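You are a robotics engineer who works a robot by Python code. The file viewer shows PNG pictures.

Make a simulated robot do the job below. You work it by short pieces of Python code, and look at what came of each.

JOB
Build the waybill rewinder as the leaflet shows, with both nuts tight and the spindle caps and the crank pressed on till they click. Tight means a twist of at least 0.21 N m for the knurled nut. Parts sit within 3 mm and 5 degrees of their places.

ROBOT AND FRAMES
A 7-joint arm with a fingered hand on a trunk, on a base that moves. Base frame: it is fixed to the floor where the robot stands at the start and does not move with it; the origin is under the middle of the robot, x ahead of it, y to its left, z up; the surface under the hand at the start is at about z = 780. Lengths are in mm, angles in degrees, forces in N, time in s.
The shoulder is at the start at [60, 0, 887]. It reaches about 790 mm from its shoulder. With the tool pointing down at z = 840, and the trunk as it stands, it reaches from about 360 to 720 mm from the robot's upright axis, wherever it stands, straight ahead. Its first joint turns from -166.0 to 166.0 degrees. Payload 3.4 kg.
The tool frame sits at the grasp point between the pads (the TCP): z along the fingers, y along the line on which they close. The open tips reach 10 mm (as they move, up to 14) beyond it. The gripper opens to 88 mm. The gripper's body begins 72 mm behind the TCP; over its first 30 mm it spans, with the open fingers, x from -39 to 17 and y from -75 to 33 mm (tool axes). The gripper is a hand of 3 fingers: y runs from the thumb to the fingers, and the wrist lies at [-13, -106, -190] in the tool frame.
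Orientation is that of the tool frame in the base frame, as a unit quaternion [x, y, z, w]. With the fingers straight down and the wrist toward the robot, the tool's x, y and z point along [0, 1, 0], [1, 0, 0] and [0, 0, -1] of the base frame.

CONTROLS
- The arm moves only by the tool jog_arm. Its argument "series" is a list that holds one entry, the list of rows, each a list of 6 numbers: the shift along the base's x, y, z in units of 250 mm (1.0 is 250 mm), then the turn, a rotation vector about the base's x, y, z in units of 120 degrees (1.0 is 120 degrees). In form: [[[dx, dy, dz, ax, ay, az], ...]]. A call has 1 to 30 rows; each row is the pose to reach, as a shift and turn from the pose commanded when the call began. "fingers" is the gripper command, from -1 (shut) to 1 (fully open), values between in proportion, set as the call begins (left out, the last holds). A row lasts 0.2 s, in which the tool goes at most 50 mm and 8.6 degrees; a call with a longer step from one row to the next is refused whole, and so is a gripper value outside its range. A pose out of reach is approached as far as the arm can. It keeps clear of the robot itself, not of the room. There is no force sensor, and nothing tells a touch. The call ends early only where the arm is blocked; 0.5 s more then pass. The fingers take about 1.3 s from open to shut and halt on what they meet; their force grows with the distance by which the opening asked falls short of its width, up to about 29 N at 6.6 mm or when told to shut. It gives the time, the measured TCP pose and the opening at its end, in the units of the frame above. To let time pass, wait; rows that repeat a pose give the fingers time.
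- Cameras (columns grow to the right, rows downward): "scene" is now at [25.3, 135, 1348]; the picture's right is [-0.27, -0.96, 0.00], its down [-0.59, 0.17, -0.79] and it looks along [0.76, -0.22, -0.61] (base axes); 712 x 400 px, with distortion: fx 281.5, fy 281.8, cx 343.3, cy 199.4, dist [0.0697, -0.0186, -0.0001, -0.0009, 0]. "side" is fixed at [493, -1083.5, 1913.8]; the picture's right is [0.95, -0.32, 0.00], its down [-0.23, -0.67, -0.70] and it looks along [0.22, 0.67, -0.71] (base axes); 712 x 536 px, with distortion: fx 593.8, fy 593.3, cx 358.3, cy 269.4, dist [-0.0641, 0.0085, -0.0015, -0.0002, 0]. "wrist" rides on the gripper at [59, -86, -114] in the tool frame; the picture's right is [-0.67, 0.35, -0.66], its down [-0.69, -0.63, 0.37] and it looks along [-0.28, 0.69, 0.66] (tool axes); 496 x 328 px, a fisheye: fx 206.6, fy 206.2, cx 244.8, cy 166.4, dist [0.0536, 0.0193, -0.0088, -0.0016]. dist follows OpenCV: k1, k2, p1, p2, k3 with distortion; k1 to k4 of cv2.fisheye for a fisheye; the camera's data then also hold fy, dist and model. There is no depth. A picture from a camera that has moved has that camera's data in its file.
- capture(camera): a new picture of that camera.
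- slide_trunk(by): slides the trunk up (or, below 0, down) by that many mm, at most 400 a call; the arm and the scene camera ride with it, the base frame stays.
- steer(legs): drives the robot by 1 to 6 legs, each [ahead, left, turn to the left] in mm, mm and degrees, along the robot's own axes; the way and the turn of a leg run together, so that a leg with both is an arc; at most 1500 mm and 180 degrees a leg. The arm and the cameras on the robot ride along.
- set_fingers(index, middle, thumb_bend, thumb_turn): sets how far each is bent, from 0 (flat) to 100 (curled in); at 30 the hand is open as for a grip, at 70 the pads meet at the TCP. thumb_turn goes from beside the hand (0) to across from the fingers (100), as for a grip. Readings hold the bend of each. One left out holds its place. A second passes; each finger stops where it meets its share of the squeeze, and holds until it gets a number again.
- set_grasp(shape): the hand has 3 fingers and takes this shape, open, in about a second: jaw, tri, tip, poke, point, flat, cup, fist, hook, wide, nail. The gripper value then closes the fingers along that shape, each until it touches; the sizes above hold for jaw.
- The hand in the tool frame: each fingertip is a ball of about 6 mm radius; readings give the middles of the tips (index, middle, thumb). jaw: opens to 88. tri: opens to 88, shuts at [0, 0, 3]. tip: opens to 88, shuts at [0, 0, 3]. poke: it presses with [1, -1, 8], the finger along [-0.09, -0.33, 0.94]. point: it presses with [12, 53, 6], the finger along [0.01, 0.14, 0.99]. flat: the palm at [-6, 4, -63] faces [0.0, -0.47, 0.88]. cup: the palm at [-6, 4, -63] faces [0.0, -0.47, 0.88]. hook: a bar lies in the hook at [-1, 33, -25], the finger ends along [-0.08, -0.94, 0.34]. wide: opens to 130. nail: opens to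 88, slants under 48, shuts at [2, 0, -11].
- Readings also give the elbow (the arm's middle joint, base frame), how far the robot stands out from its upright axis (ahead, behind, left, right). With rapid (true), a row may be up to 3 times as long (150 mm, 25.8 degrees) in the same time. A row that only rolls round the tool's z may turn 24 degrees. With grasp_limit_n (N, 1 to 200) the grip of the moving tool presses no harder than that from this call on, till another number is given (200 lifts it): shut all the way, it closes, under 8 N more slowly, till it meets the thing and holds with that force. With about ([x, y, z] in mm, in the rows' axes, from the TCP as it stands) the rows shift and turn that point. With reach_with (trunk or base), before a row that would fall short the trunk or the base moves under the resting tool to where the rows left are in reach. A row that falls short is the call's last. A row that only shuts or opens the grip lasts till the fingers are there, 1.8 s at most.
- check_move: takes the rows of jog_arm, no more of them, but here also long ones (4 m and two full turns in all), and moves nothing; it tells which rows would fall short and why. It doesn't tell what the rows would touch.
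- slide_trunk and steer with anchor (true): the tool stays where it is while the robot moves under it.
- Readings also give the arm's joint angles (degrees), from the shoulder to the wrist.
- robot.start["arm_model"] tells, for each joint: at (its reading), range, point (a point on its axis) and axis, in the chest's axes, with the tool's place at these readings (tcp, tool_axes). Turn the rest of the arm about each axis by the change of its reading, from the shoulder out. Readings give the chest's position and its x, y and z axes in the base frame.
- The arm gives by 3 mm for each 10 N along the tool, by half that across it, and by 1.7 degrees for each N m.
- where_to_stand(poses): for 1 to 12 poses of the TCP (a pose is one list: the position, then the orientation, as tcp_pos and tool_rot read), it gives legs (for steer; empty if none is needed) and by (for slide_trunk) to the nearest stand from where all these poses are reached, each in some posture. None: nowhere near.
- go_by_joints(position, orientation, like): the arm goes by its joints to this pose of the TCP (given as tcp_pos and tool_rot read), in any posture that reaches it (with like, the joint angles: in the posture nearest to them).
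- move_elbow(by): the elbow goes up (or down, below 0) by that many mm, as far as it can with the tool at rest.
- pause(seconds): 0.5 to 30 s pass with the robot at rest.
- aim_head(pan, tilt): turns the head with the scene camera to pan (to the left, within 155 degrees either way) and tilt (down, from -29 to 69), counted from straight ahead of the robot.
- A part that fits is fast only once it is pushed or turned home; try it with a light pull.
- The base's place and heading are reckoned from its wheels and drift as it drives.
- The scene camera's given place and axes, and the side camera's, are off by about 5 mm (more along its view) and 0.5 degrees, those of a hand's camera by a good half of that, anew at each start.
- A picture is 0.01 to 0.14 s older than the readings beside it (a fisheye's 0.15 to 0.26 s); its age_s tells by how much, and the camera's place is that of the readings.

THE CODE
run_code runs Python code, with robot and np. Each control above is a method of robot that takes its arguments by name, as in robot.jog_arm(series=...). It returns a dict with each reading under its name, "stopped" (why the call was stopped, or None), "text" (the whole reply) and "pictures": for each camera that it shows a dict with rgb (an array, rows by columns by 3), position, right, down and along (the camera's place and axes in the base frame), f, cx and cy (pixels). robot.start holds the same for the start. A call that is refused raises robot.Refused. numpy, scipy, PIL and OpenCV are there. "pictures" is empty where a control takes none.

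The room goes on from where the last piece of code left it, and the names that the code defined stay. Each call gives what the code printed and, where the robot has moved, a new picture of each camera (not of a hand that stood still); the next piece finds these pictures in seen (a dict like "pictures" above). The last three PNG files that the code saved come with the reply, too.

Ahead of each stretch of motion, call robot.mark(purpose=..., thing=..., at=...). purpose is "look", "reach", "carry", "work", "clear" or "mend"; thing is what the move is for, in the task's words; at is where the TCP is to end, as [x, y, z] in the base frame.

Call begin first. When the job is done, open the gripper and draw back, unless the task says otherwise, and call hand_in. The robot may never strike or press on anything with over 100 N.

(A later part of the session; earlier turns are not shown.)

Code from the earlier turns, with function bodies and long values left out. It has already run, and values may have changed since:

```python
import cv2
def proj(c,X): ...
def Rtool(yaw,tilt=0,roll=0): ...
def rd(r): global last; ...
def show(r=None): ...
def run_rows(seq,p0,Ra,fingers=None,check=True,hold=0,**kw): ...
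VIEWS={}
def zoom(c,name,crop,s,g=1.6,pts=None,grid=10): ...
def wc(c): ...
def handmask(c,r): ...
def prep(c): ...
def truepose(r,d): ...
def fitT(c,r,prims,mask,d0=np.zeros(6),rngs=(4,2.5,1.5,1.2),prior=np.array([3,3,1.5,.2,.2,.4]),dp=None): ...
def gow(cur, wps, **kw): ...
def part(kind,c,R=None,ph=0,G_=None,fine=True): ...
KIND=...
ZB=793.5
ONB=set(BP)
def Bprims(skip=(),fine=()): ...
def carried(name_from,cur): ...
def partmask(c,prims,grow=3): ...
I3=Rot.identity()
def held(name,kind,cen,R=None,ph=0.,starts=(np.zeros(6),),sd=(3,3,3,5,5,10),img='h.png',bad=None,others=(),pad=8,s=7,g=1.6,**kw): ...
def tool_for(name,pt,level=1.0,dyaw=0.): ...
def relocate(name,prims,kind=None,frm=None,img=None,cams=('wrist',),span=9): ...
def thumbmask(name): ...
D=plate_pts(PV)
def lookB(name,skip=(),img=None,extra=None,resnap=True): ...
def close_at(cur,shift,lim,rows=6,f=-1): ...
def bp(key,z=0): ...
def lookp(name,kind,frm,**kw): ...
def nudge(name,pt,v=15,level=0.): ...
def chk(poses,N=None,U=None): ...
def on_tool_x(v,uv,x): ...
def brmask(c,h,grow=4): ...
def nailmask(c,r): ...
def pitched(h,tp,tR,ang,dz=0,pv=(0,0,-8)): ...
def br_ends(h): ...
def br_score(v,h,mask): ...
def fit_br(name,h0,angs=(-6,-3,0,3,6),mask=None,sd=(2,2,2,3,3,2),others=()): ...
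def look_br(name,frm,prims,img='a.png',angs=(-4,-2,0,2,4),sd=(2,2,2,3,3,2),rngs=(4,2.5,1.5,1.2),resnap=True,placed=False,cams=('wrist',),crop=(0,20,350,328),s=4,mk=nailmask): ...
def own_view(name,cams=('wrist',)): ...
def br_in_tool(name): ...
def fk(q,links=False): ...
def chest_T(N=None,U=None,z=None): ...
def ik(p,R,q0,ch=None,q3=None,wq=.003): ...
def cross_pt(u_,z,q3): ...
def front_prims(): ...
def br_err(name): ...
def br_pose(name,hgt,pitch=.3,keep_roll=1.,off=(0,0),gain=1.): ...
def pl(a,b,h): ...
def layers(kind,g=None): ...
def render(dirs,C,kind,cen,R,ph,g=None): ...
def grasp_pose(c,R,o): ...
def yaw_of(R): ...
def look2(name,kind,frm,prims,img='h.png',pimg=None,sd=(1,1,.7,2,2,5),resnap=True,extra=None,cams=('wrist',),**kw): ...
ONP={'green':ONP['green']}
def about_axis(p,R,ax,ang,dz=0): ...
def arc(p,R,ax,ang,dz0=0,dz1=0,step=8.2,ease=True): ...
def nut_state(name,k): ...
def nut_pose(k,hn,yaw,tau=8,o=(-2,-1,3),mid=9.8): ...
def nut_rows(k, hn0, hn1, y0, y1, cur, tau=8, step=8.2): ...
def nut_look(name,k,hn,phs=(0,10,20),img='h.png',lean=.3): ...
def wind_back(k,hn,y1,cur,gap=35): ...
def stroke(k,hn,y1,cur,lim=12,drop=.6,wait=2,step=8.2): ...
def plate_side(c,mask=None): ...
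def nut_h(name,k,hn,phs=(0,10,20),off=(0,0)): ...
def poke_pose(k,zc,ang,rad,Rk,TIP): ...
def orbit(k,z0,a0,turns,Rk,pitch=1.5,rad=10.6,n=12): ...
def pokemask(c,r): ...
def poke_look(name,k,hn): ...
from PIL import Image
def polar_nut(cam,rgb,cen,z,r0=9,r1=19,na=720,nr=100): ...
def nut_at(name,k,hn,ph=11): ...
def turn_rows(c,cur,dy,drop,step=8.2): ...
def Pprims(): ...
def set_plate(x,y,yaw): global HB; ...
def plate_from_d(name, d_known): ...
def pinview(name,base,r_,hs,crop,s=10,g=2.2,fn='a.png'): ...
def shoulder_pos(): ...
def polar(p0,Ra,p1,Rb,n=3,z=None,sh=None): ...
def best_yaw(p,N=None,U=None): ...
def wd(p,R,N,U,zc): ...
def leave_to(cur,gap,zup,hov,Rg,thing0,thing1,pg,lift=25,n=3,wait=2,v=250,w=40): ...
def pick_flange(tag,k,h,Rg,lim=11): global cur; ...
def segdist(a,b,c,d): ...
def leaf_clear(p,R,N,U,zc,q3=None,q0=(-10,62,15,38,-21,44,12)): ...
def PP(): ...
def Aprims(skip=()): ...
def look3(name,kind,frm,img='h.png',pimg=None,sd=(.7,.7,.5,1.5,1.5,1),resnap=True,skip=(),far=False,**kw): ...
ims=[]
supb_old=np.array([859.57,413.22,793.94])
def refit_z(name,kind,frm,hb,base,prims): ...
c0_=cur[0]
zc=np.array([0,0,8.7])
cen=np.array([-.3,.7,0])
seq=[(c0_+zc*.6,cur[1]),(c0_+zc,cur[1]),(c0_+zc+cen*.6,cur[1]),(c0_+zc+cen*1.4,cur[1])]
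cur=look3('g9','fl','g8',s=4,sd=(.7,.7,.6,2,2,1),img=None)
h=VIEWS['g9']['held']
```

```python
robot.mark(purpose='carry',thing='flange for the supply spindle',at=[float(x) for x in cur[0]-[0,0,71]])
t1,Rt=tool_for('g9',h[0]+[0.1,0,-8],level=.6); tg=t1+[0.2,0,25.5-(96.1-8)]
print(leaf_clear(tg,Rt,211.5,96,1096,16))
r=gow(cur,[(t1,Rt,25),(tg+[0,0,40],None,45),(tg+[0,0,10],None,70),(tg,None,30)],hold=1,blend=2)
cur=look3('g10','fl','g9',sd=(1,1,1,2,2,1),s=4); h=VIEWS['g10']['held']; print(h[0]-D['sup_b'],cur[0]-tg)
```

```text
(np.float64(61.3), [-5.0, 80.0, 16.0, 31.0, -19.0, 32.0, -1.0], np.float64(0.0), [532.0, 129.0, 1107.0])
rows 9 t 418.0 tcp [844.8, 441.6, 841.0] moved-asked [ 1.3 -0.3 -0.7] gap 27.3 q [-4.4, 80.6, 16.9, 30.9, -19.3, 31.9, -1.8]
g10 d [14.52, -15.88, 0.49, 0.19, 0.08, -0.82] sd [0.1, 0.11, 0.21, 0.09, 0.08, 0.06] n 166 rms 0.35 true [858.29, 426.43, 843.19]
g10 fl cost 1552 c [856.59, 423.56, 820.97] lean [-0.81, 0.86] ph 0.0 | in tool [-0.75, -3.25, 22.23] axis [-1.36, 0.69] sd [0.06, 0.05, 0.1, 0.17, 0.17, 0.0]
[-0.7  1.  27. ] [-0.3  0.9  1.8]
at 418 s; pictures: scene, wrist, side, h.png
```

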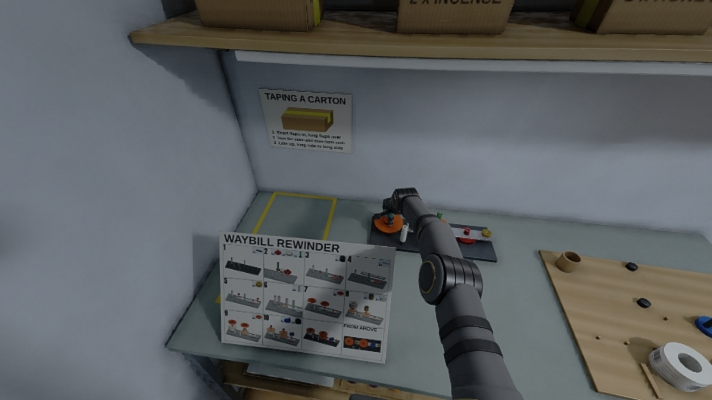

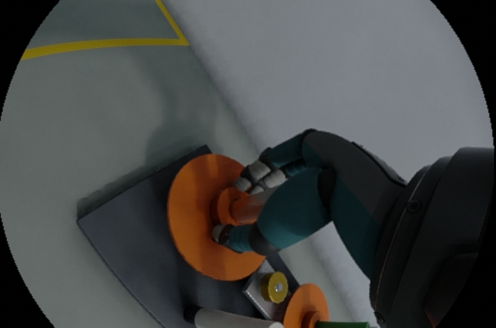

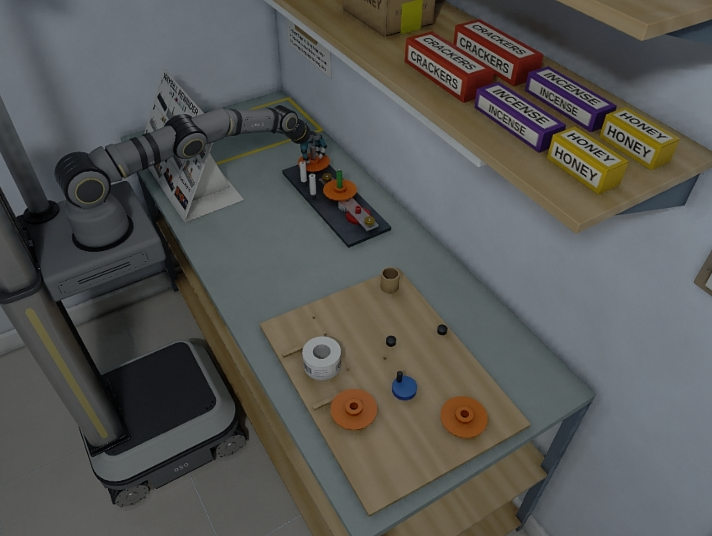

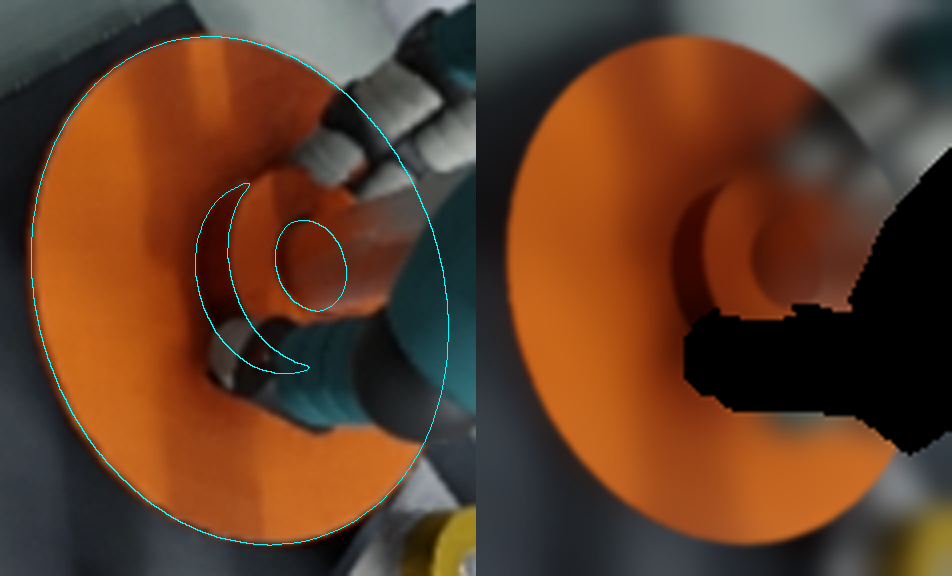

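```python
ONP['fl1']=(D['sup_b']+[0,0,20],I3,0.)
KIND.setdefault('roll','roll'); KIND.setdefault('core','core')
k='roll'; Rg=Rtool(best_yaw(bp(k))+5,1.0); pg=grasp_pose(bp(k,37),Rg,[-2,-.5,2.3]); hov=pg+[10,-5,48]
r=leave_to(cur,52,914,hov,Rg,'flange for the supply spindle','paper roll',pg,lift=40,n=4)
r=rd(robot.set_grasp(shape='wide')); show(r); print(last['fingertips'])
cur=relocate('p1',Bprims(),img='g.png',span=12)
h=held('p1','roll',bp(k),I3,0,sd=(2,2,1,.3,.3,1),bad=thumbmask('p1'),s=4); print(h[0]-bp(k),cur[0]-pg)
```

```text
t 425.1 tcp [670.1, -287.8, 877.8] rot [0.927, 0.374, 0.002, 0.005] gap 50.8 bend [47.0, 46.0, 47.0, 100.0] 
  q [63.7, 58.8, 4.9, 62.9, -7.2, 20.8, 3.1] base [171.2, 146.5, 13.8] chest [173.2, 147.5, 1095.1] stopped None
t 426.0 tcp [671.4, -286.8, 878.0] rot [0.927, 0.374, 0.002, 0.005] gap 127.6 bend [14.0, 18.0, 0.0, 100.0] 
  q [63.6, 58.8, 4.8, 63.0, -7.2, 20.8, 3.2] base [171.2, 146.5, 13.8] chest [173.2, 147.5, 1095.1] stopped None
[[5.4, 69.5, -11.8], [-10.0, 67.6, -8.3], [-1.2, -69.7, -12.1]]
p1 d [5.35, -12.85, 0.08, -0.08, -0.06, -1.09] sd [0.07, 0.1, 0.18, 0.04, 0.04, 0.03] n 501 rms 0.22 true [675.56, -301.21, 878.55]
  drift [1.24, 0.49, -0.41, -0.13, -0.06, -0.27]
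  base [213.6  99.3] 12.71
p1 roll cost 1414 c [673.31, -300.23, 793.35] lean [-0.11, 0.13] ph 0.0 | in tool [-0.88, -3.34, 85.17] axis [-0.06, 0.57] sd [0.06, 0.05, 0.08, 0.07, 0.09, 0.0]
[-0.  -0.   0.2] [ 0.4 -2.  46.1]
at 426 s; pictures: scene, wrist, side, g.png, h.png
```

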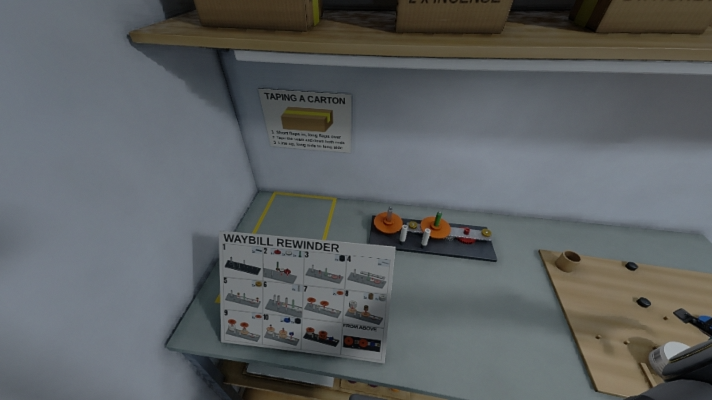

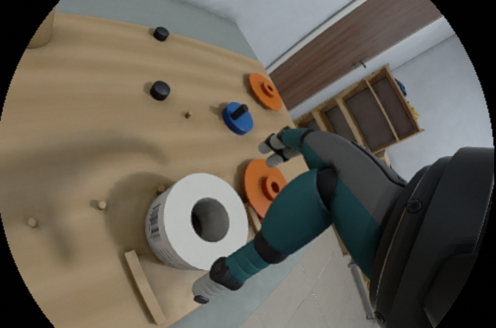

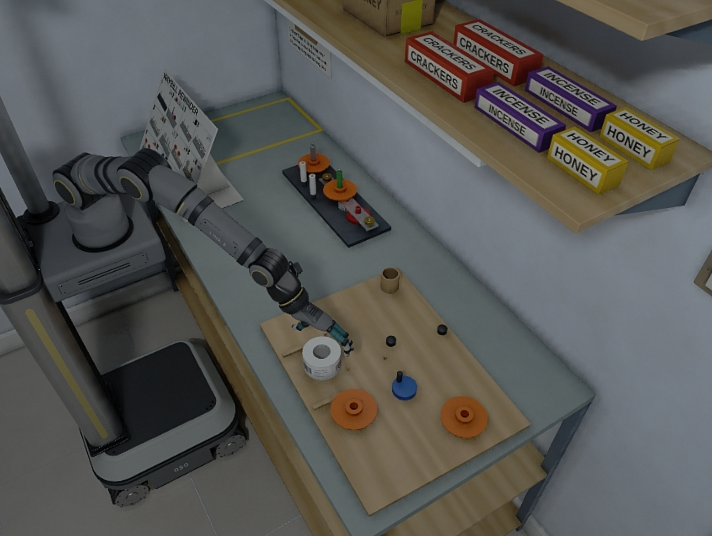

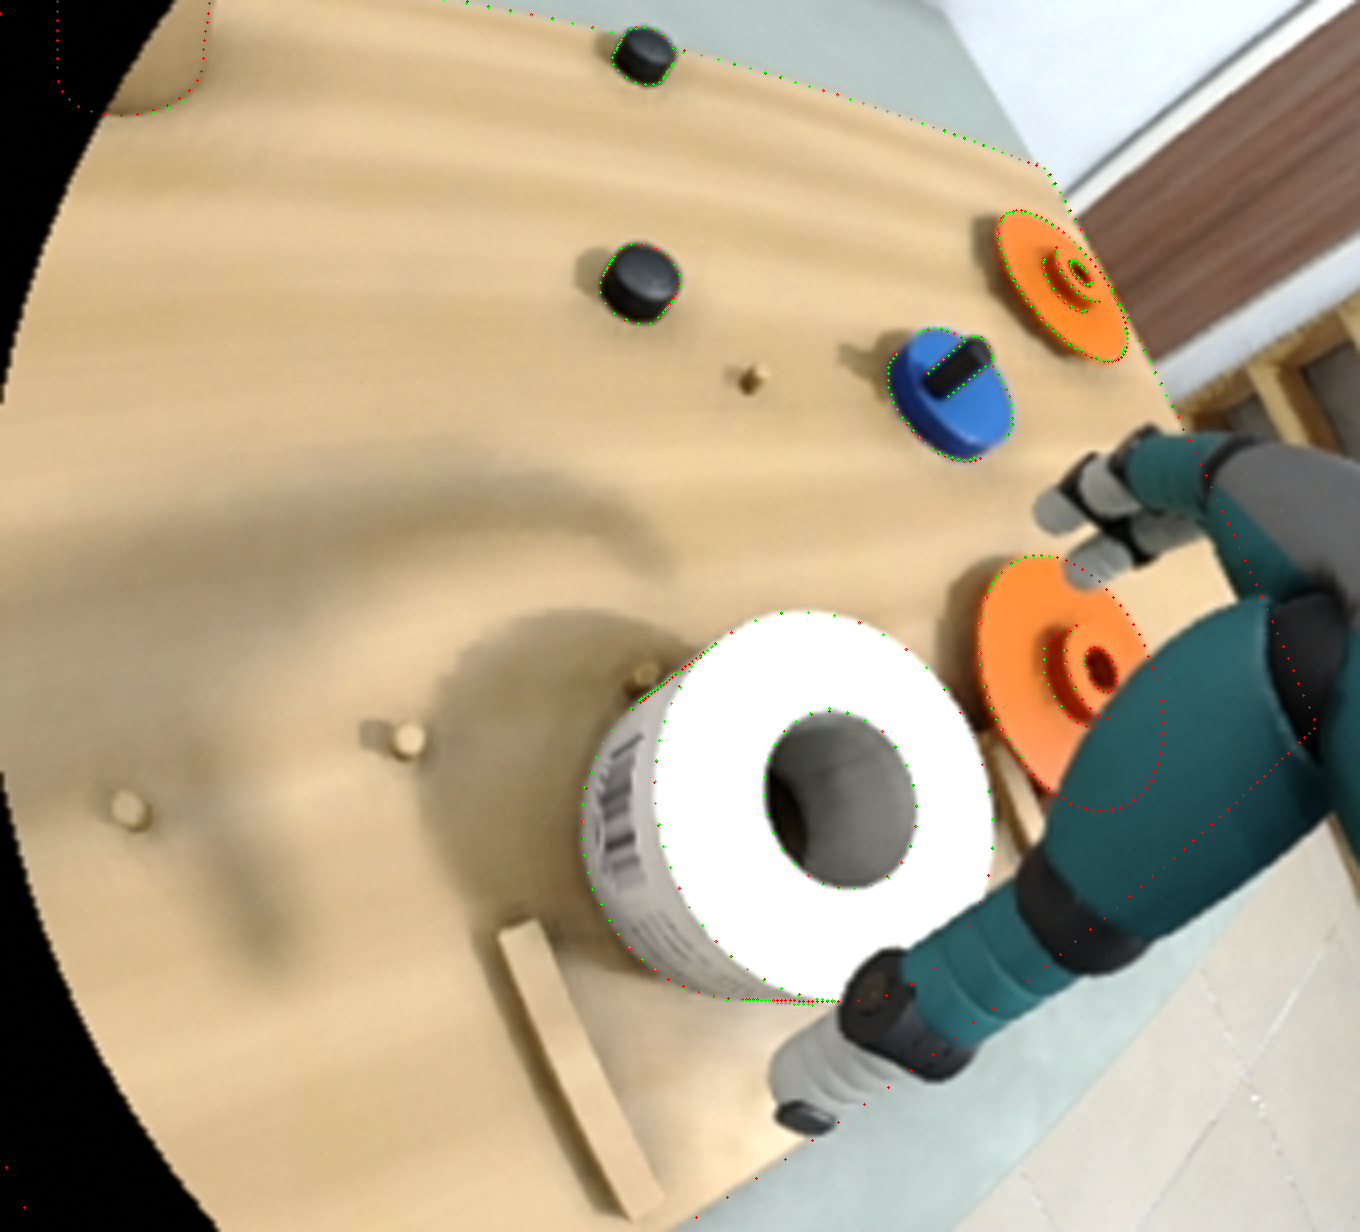

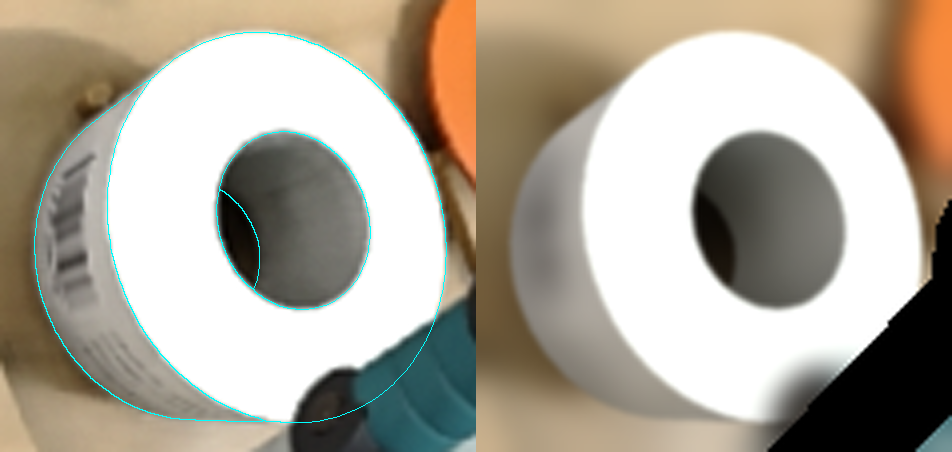

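```python
pg=grasp_pose(np.r_[h[0][:2],ZB+37],Rg,[-2,-.8,2.3])
r=gow(cur,[(pg+[0,0,25],Rg),(pg,Rg,70)],v=110,blend=6,hold=1,fingers=0.6)
cur=lookB('p2')
h=held('p2','roll',bp(k),I3,0,sd=(2,2,1,.3,.3,1),bad=thumbmask('p2'),s=4); print(h[0]-bp(k),cur[0]-pg,last['fingertips'])
```

```text
rows 5 t 427.8 tcp [670.7, -286.7, 832.3] moved-asked [-0.4 -1.7  0.4] gap 104.4 q [62.8, 64.3, 3.7, 62.3, -7.3, 15.5, 3.8]
p2 d [5.52, -13.52, 0.94, -0.09, 0.1, -1.11] sd [0.09, 0.12, 0.17, 0.04, 0.04, 0.03] n 382 rms 0.22 true [674.64, -298.87, 833.0]
p2 roll cost 1864 c [673.07, -299.96, 793.78] lean [-0.17, 0.1] ph 0.0 | in tool [-1.69, -0.97, 39.22] axis [-0.36, 0.83] sd [0.03, 0.06, 0.07, 0.06, 0.08, 0.0]
[-0.3  0.2  0.7] [-0.7  0.6  0.6] [[4.4, 55.4, -2.7], [-8.7, 56.7, -1.1], [0.1, -56.3, -2.0]]
at 428 s; pictures: scene, wrist, side, h.png
```

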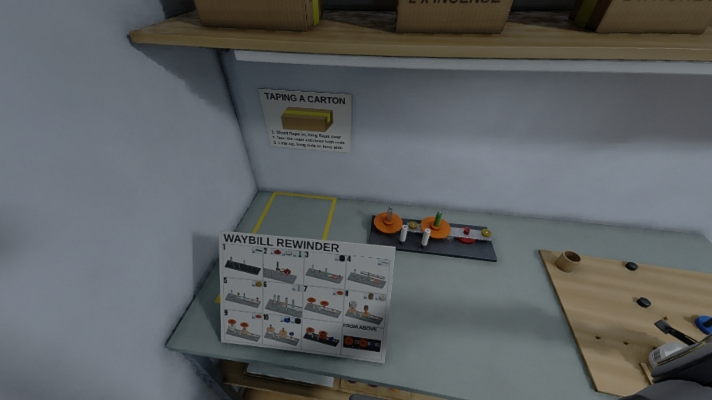

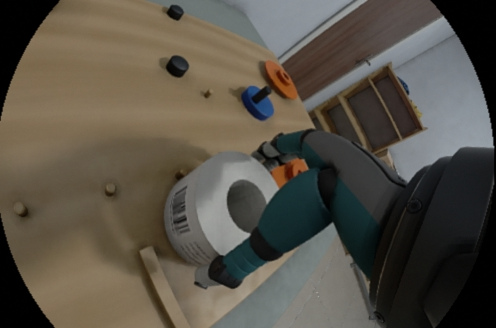

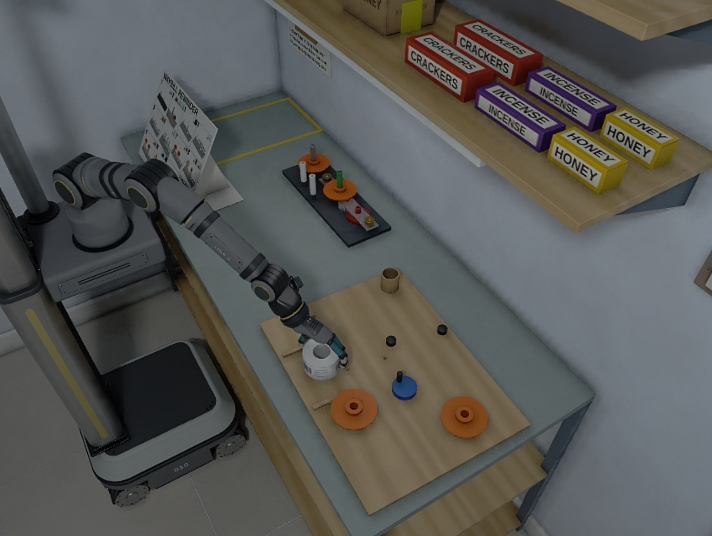

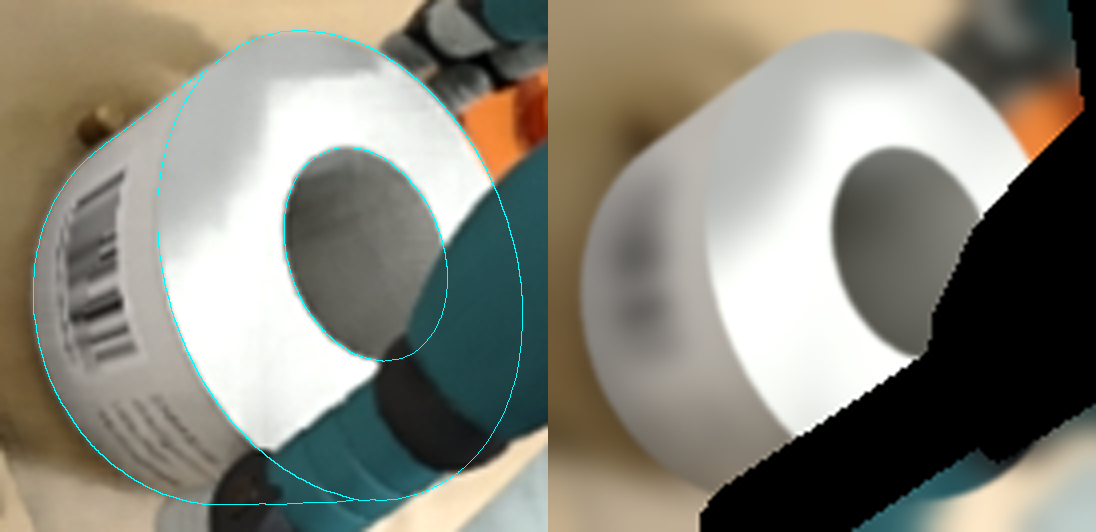

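```python
r=close_at(cur,[0.3,-0.3,-1.5],16,rows=6)
cur=lookB('p3',skip=(k,),extra=partmask(VIEWS['p2']['cam'],part('roll',bp(k)),10))
h=held('p3','roll',bp(k),I3,0,sd=(2,2,1,2,2,1),bad=thumbmask('p3'),s=4); print(h[0]-bp(k),last['fingertips'],last['bend'])
```

```text
t 429.6 gap 77.8 tips [[5.8, 47.1, 3.2], [-10.3, 44.0, 2.7], [-0.1, -48.1, 2.4]] None
p3 d [3.26, -12.7, 0.07, 0.01, 0.16, -1.08] sd [0.2, 0.26, 0.21, 0.05, 0.06, 0.06] n 307 rms 0.21 true [674.88, -299.1, 832.97]
p3 roll cost 1943 c [673.15, -301.02, 793.93] lean [-0.16, 0.11] ph 0.0 | in tool [-2.42, -0.61, 39.04] axis [-0.26, 1.04] sd [0.04, 0.08, 0.1, 0.07, 0.1, 0.0]
[-0.2 -0.8  0.8] [[5.8, 47.1, 3.2], [-10.3, 44.0, 2.7], [-0.1, -48.1, 2.4]] [33.0, 35.0, 35.0, 97.0]
at 430 s; pictures: scene, wrist, side, h.png
```

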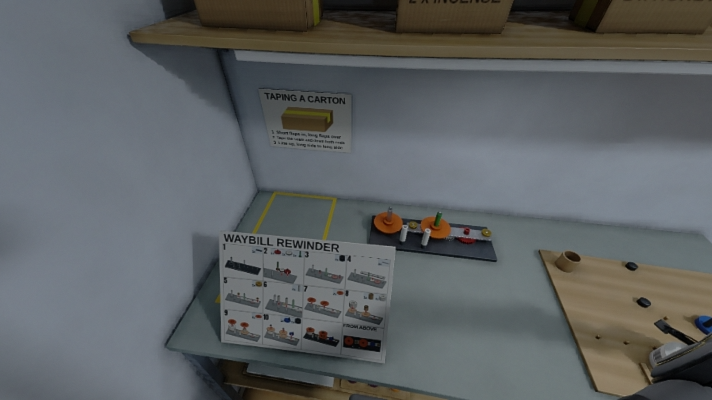

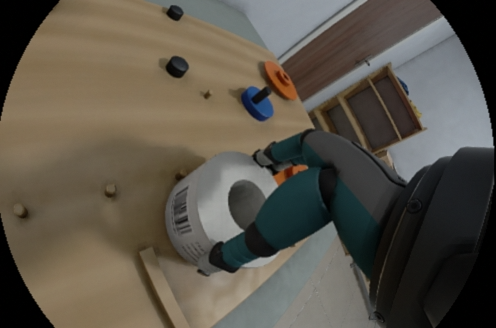

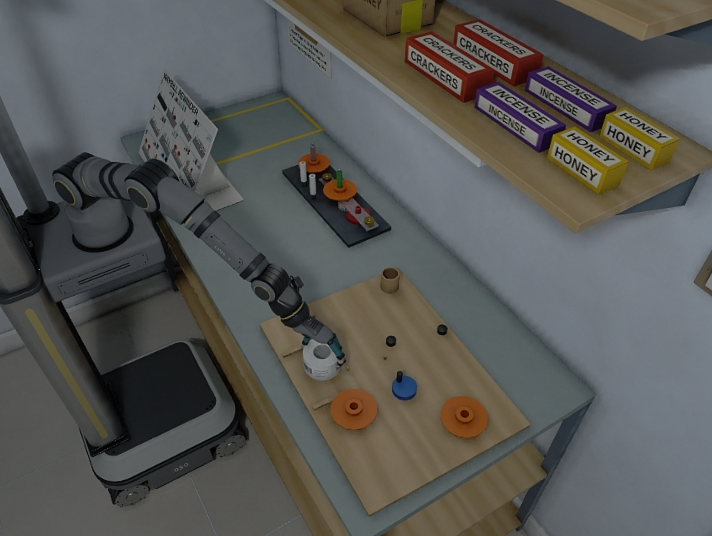

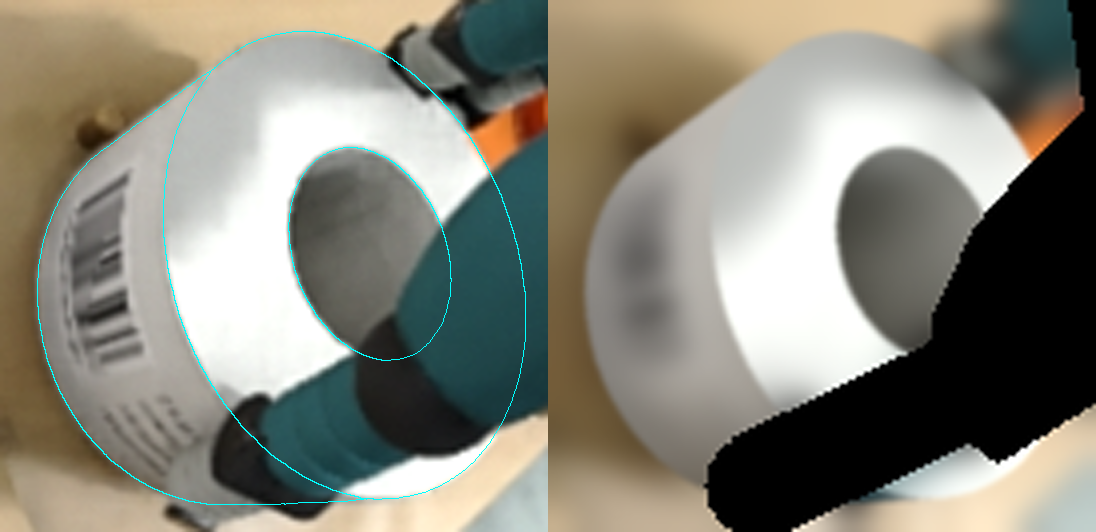

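```python
ONB.discard(k)
Rt=Rtool(27,1.2); o_=VIEWS['p3']['inhand'][0]; tg=D['sup_t']+[0,0,16]-Rt.apply(o_)
robot.mark(purpose='carry',thing='paper roll',at=[float(x) for x in tg-[0,0,89]])
r=gow(cur,[(cur[0]+[0,0,25],None)],v=70)
cur=own_view('p4'); h=held('p4','roll',*carried('p3',cur),sd=(1,1,1,2,2,1),bad=thumbmask('p4'),img=None); print(last['fingertips'])
assert abs(VIEWS['p4']['inhand'][0][2]-o_[2])<2
tg=tg+[-9,3,0]; up=cur[0]+[0,0,60]
r=gow(cur,[(up,None)]+polar(up+[0,0,25],cur[1],tg+[0,0,10],Rt,5)+[(tg,Rt)],v=240,w=36,blend=40,hold=1); show(r)
cur=look3('p5','roll','p4',far=True,pimg='g.png',sd=(1,1,1,2,2,1),s=4); h=VIEWS['p5']['held']; print(h[0]-D['sup_t'],last['fingertips'])
```

```text
rows 3 t 430.7 tcp [670.5, -287.8, 856.3] moved-asked [-1.9 -1.4  0.7] gap 84.0 q [63.0, 61.1, 4.0, 63.4, -7.0, 17.6, 3.5]
p4 roll cost 1899 c [669.35, -302.86, 816.11] lean [2.72, 1.61] ph 0.0 | in tool [-5.53, -1.84, 39.4] axis [3.07, 1.8] sd [0.04, 0.06, 0.07, 0.06, 0.1, 0.0]
[[5.0, 46.4, 3.5], [-10.1, 44.9, 3.1], [-1.0, -50.1, 2.6]]
rows 22 t 436.1 tcp [844.2, 441.0, 953.9] moved-asked [ 0.8  1.3 -1.3] gap 78.1 q [-3.4, 67.3, 16.4, 34.0, -14.4, 42.0, -1.6]
t 436.1 tcp [844.2, 441.0, 953.9] rot [0.518, 0.855, 0.007, 0.005] gap 78.1 bend [35.0, 35.0, 34.0, 98.0] 
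  q [-3.4, 67.3, 16.4, 34.0, -14.4, 42.0, -1.6] base [171.2, 146.5, 13.8] chest [173.8, 149.7, 1095.1] stopped None
p5 d [15.0, -17.15, -3.06, 0.03, 0.01, -0.6] sd [0.17, 0.19, 0.28, 0.08, 0.07, 0.06] n 301 rms 0.25 true [859.13, 424.3, 952.83]
p5 roll cost 1917 c [860.95, 418.37, 912.43] lean [-0.46, 3.46] ph 0.0 | in tool [-6.05, -1.73, 40.38] axis [3.2, 2.1] sd [0.08, 0.05, 0.12, 0.14, 0.09, 0.0]
[ 3.6 -4.2 13. ] [[5.2, 44.7, 3.3], [-8.8, 44.9, 5.1], [-0.1, -47.6, 1.9]]
at 436 s; pictures: scene, wrist, side, g.png, h.png
```

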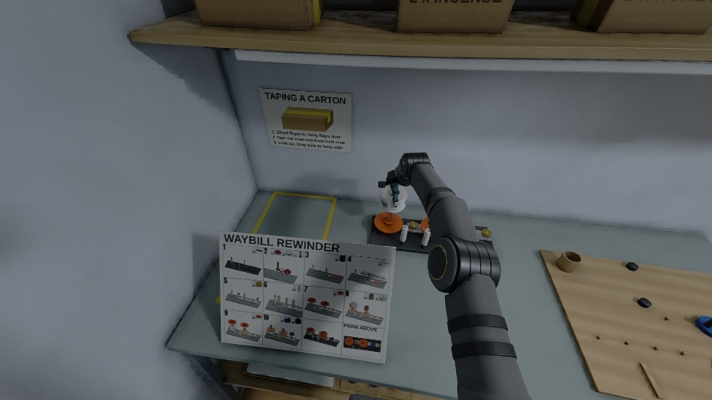

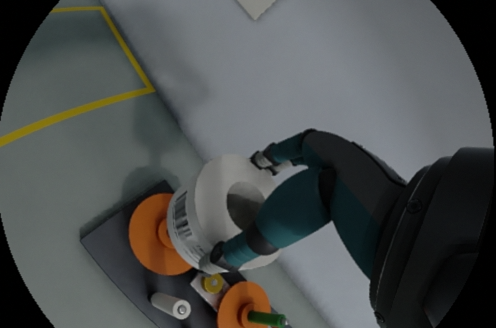

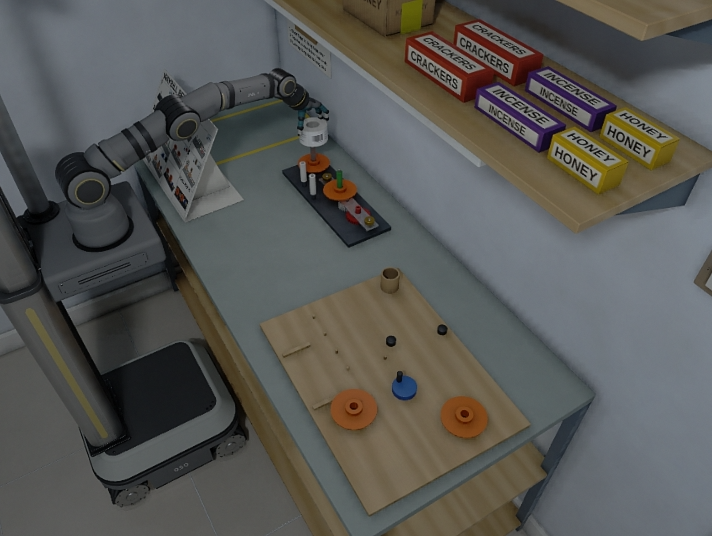

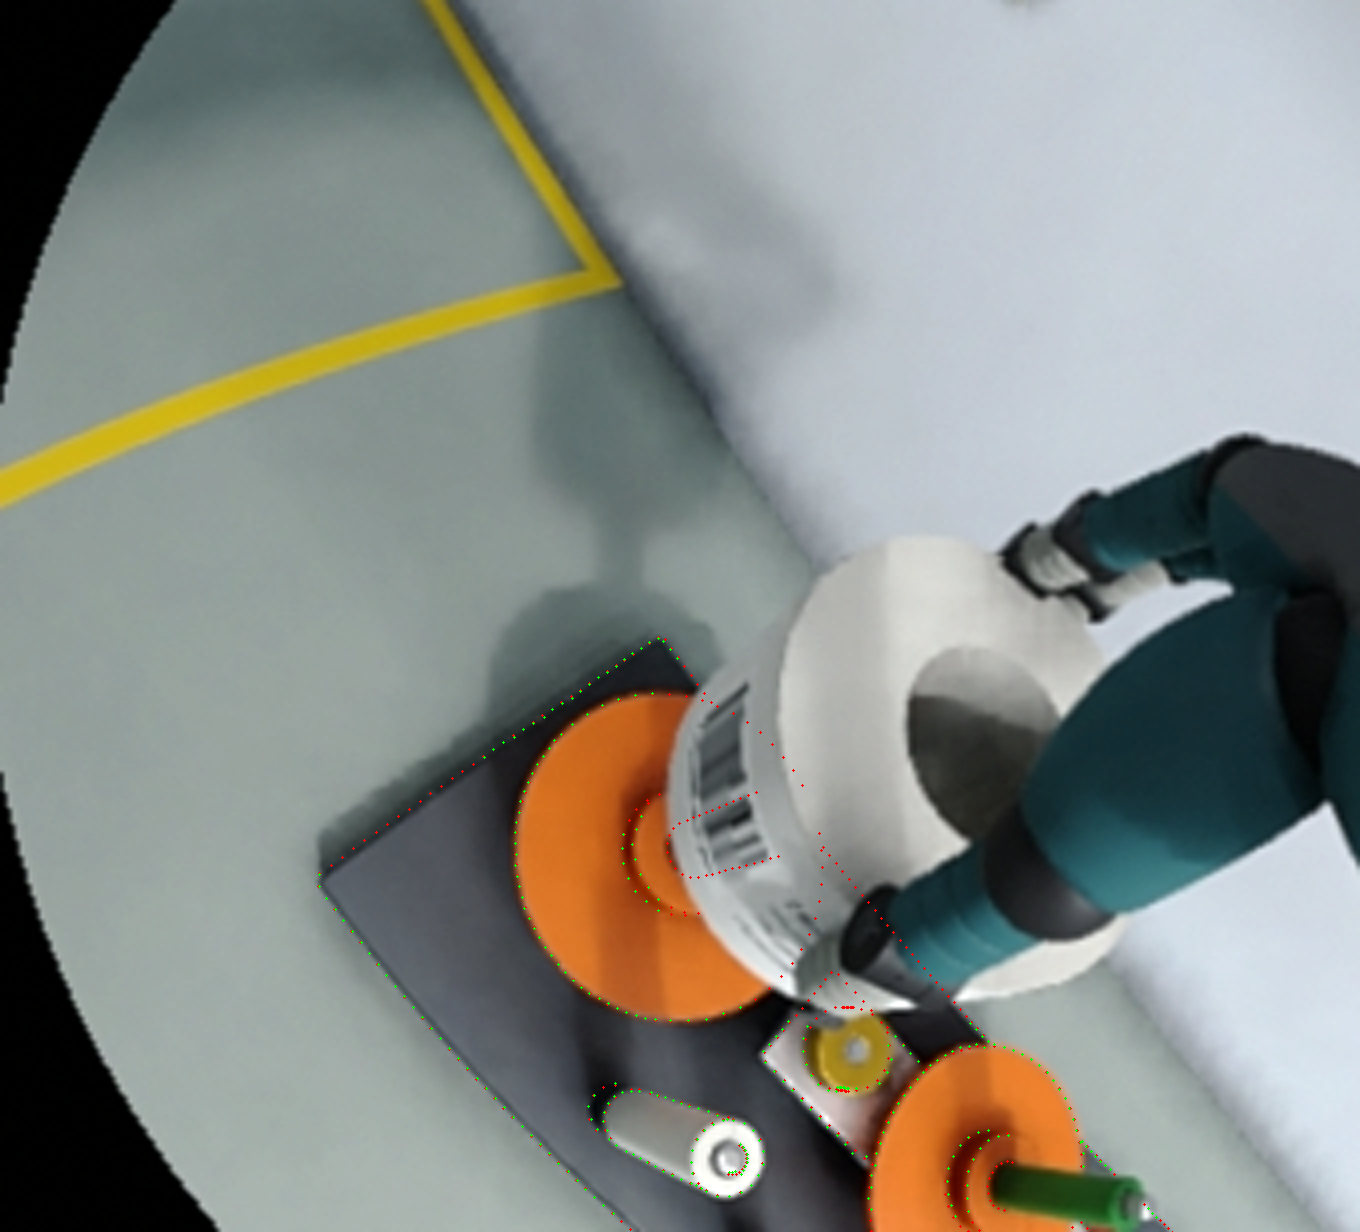

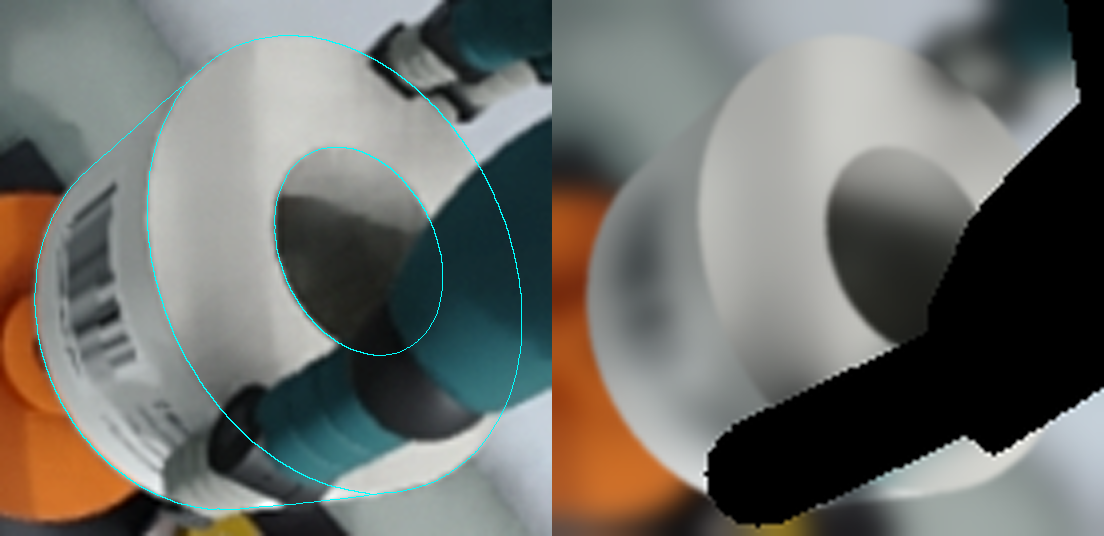

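```python
tg,Rt=tool_for('p5',D['sup_b']+[-.6,0,48],level=1)
r=gow(cur,[(tg+[0,0,58],Rt),(tg,Rt)],v=80,blend=5,hold=1)
cur=look3('p6','roll','p5',pimg='g.png',sd=(1,1,1,2,2,1),s=4); h=VIEWS['p6']['held']; print(h[0]-D['sup_b'],last['fingertips'])
```

```text
rows 6 t 437.7 tcp [840.7, 441.0, 884.5] moved-asked [ 0.4 -1.8  0.8] gap 78.0 q [-0.9, 71.0, 18.0, 41.5, -12.7, 30.4, -3.4]
p6 d [14.61, -17.36, -0.36, 0.08, 0.08, -0.56] sd [0.11, 0.13, 0.23, 0.08, 0.07, 0.07] n 238 rms 0.35 true [854.78, 424.62, 884.56]
p6 roll cost 2418 c [855.47, 423.36, 844.25] lean [0.85, -2.51] ph 0.0 | in tool [-3.6, -1.41, 40.15] axis [0.46, 1.65] sd [0.05, 0.03, 0.08, 0.1, 0.08, 0.0]
[-1.9  0.8 50.3] [[5.2, 44.7, 3.3], [-8.8, 44.9, 5.1], [-0.1, -47.6, 1.9]]
at 438 s; pictures: scene, wrist, side, g.png, h.png
```

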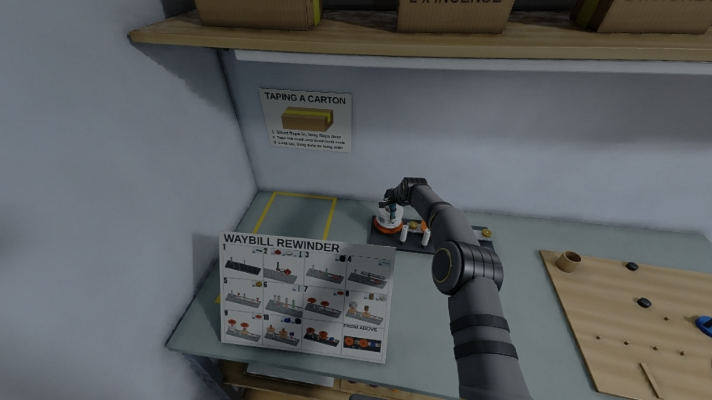

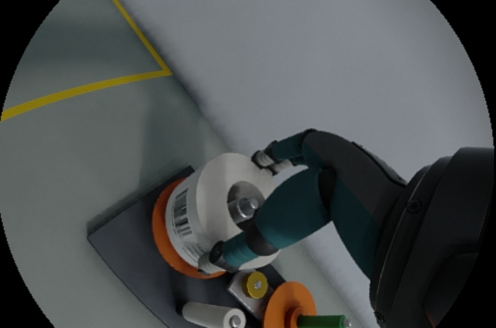

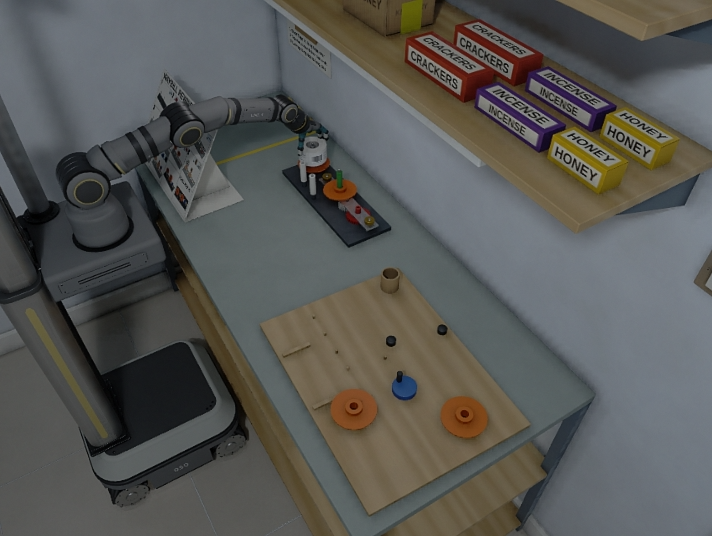

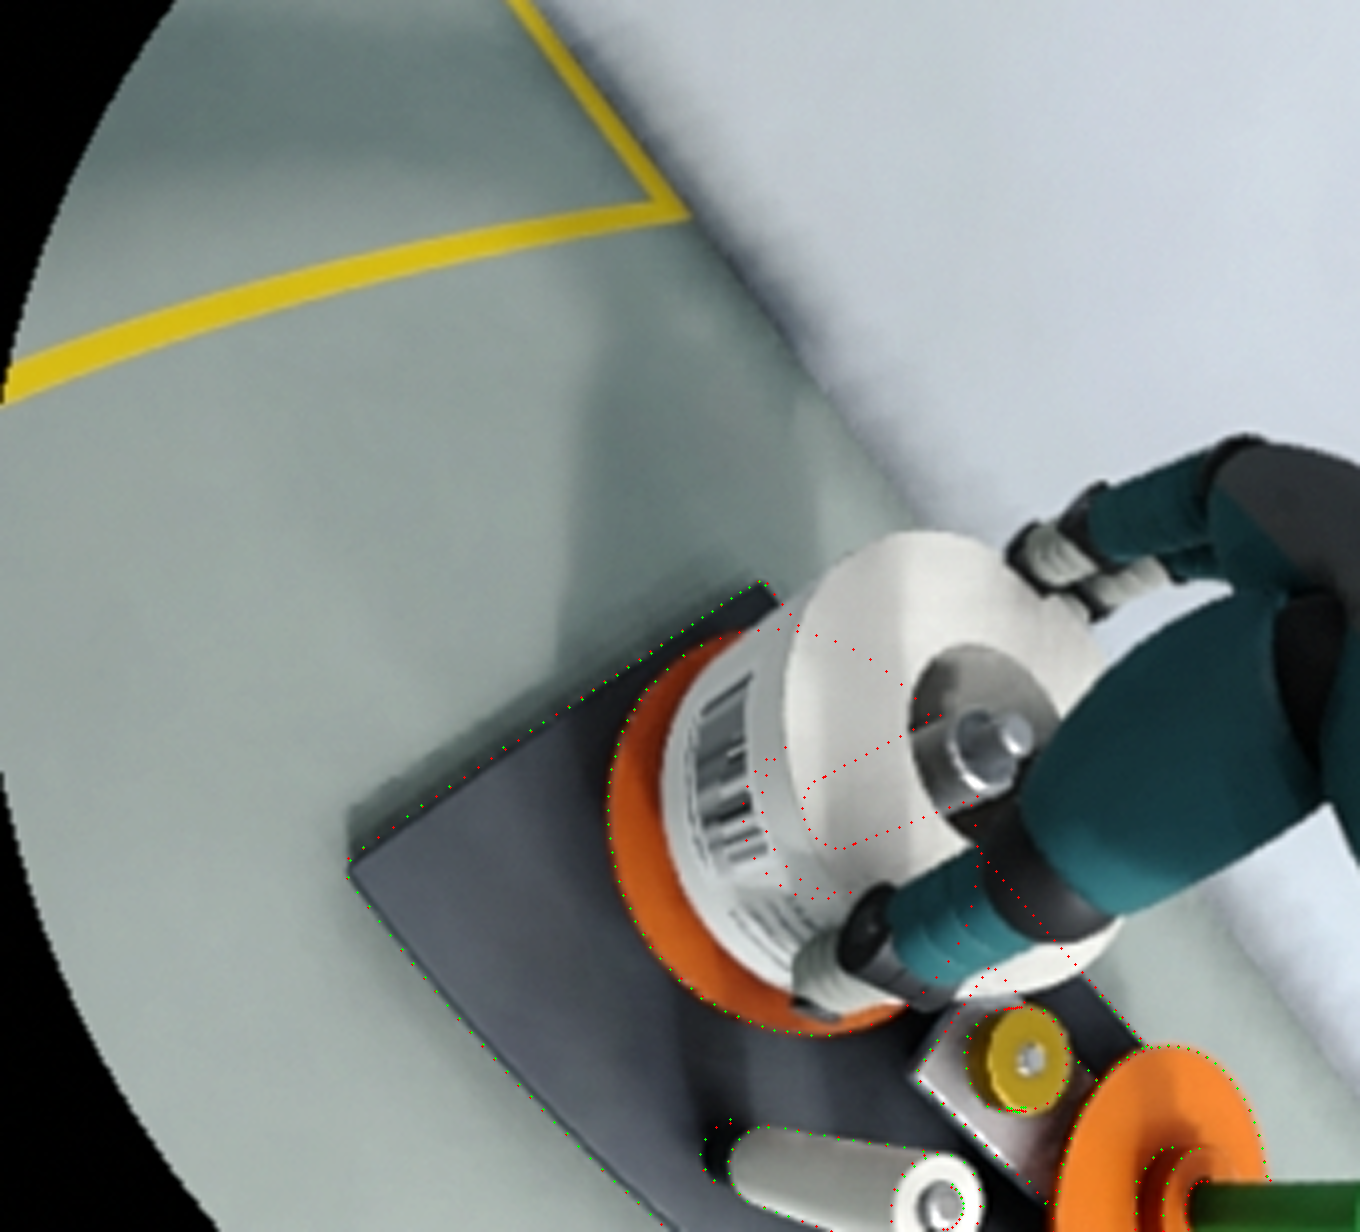

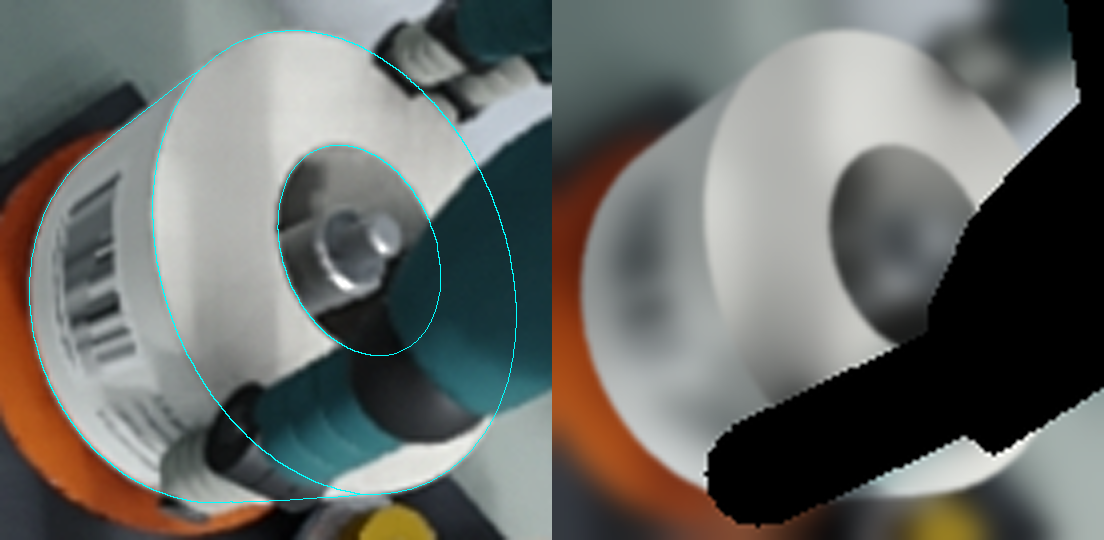

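```python
def fit_placed(name,kind,cen,hkind,sd=(1,1,1,.7,.7,1),img=None,**kw):
    v=VIEWS[name]; keep={k_:v.get(k_) for k_ in('held','inhand')}
    bad=thumbmask(name)|(partmask(v['cam'],part(hkind,*v['held']),2) if hkind else 0)
    out=held(name,kind,cen,I3,0,sd=sd,bad=bad,img=img,**kw)
    for k_,x in keep.items():
        if x is not None: v[k_]=x
    return out
for nm in ('p5','p6'):
    f_=fit_placed(nm,'fl',D['sup_b']+[0,0,20],'roll',sd=(1,1,.3,.5,.5,1)); print('  flange off',f_[0]-D['sup_b'])
tg,Rt=tool_for('p6',D['sup_b']+[-.5,0.0,45.5],level=.85)
r=gow(cur,[(tg,Rt)],v=25,hold=1)
cur=look3('p7','roll','p6',sd=(1,1,1,2,2,1),s=4); h=VIEWS['p7']['held']; print(h[0]-D['sup_b'],last['fingertips'])
f_=fit_placed('p7','fl',D['sup_b']+[0,0,20],'roll',sd=(1,1,.3,.5,.5,1)); print('  flange off',f_[0]-D['sup_b'])
```

```text
p5 fl cost 379 c [857.21, 422.81, 813.92] lean [-0.07, -0.09] ph 0.0 | in tool [-0.24, -4.69, 138.85] axis [-0.14, 0.84] sd [0.19, 0.18, 0.18, 0.09, 0.1, 0.0]
  flange off [-0.1  0.2 20. ]
p6 fl cost 347 c [857.23, 422.68, 813.85] lean [-0.08, 0.0] ph 0.0 | in tool [-6.65, -1.25, 70.46] axis [3.12, 1.98] sd [0.25, 0.23, 0.24, 0.23, 0.29, 0.0]
  flange off [-0.1  0.1 19.9]
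rows 2 t 438.4 tcp [840.0, 443.1, 881.2] moved-asked [-1.6  1.4  1.6] gap 78.0 q [-2.4, 71.8, 16.2, 40.4, -13.6, 30.5, -2.2]
p7 d [14.81, -15.44, -0.5, 0.21, 0.16, -0.61] sd [0.11, 0.13, 0.24, 0.08, 0.07, 0.07] n 230 rms 0.41 true [854.85, 426.35, 879.71]
p7 roll cost 2408 c [855.84, 424.04, 839.47] lean [0.39, -1.01] ph 0.0 | in tool [-3.49, -1.41, 40.14] axis [0.33, 1.63] sd [0.06, 0.03, 0.08, 0.09, 0.08, 0.0]
[-1.5  1.5 45.5] [[5.2, 44.7, 3.3], [-8.8, 44.9, 5.1], [-0.1, -47.6, 1.9]]
p7 fl cost 364 c [857.05, 422.82, 813.85] lean [0.11, -0.16] ph 0.0 | in tool [-5.76, -1.67, 65.72] axis [1.21, 1.77] sd [0.23, 0.23, 0.23, 0.25, 0.31, 0.0]
  flange off [-0.3  0.2 19.9]
at 438 s; pictures: scene, wrist, side, h.png
```

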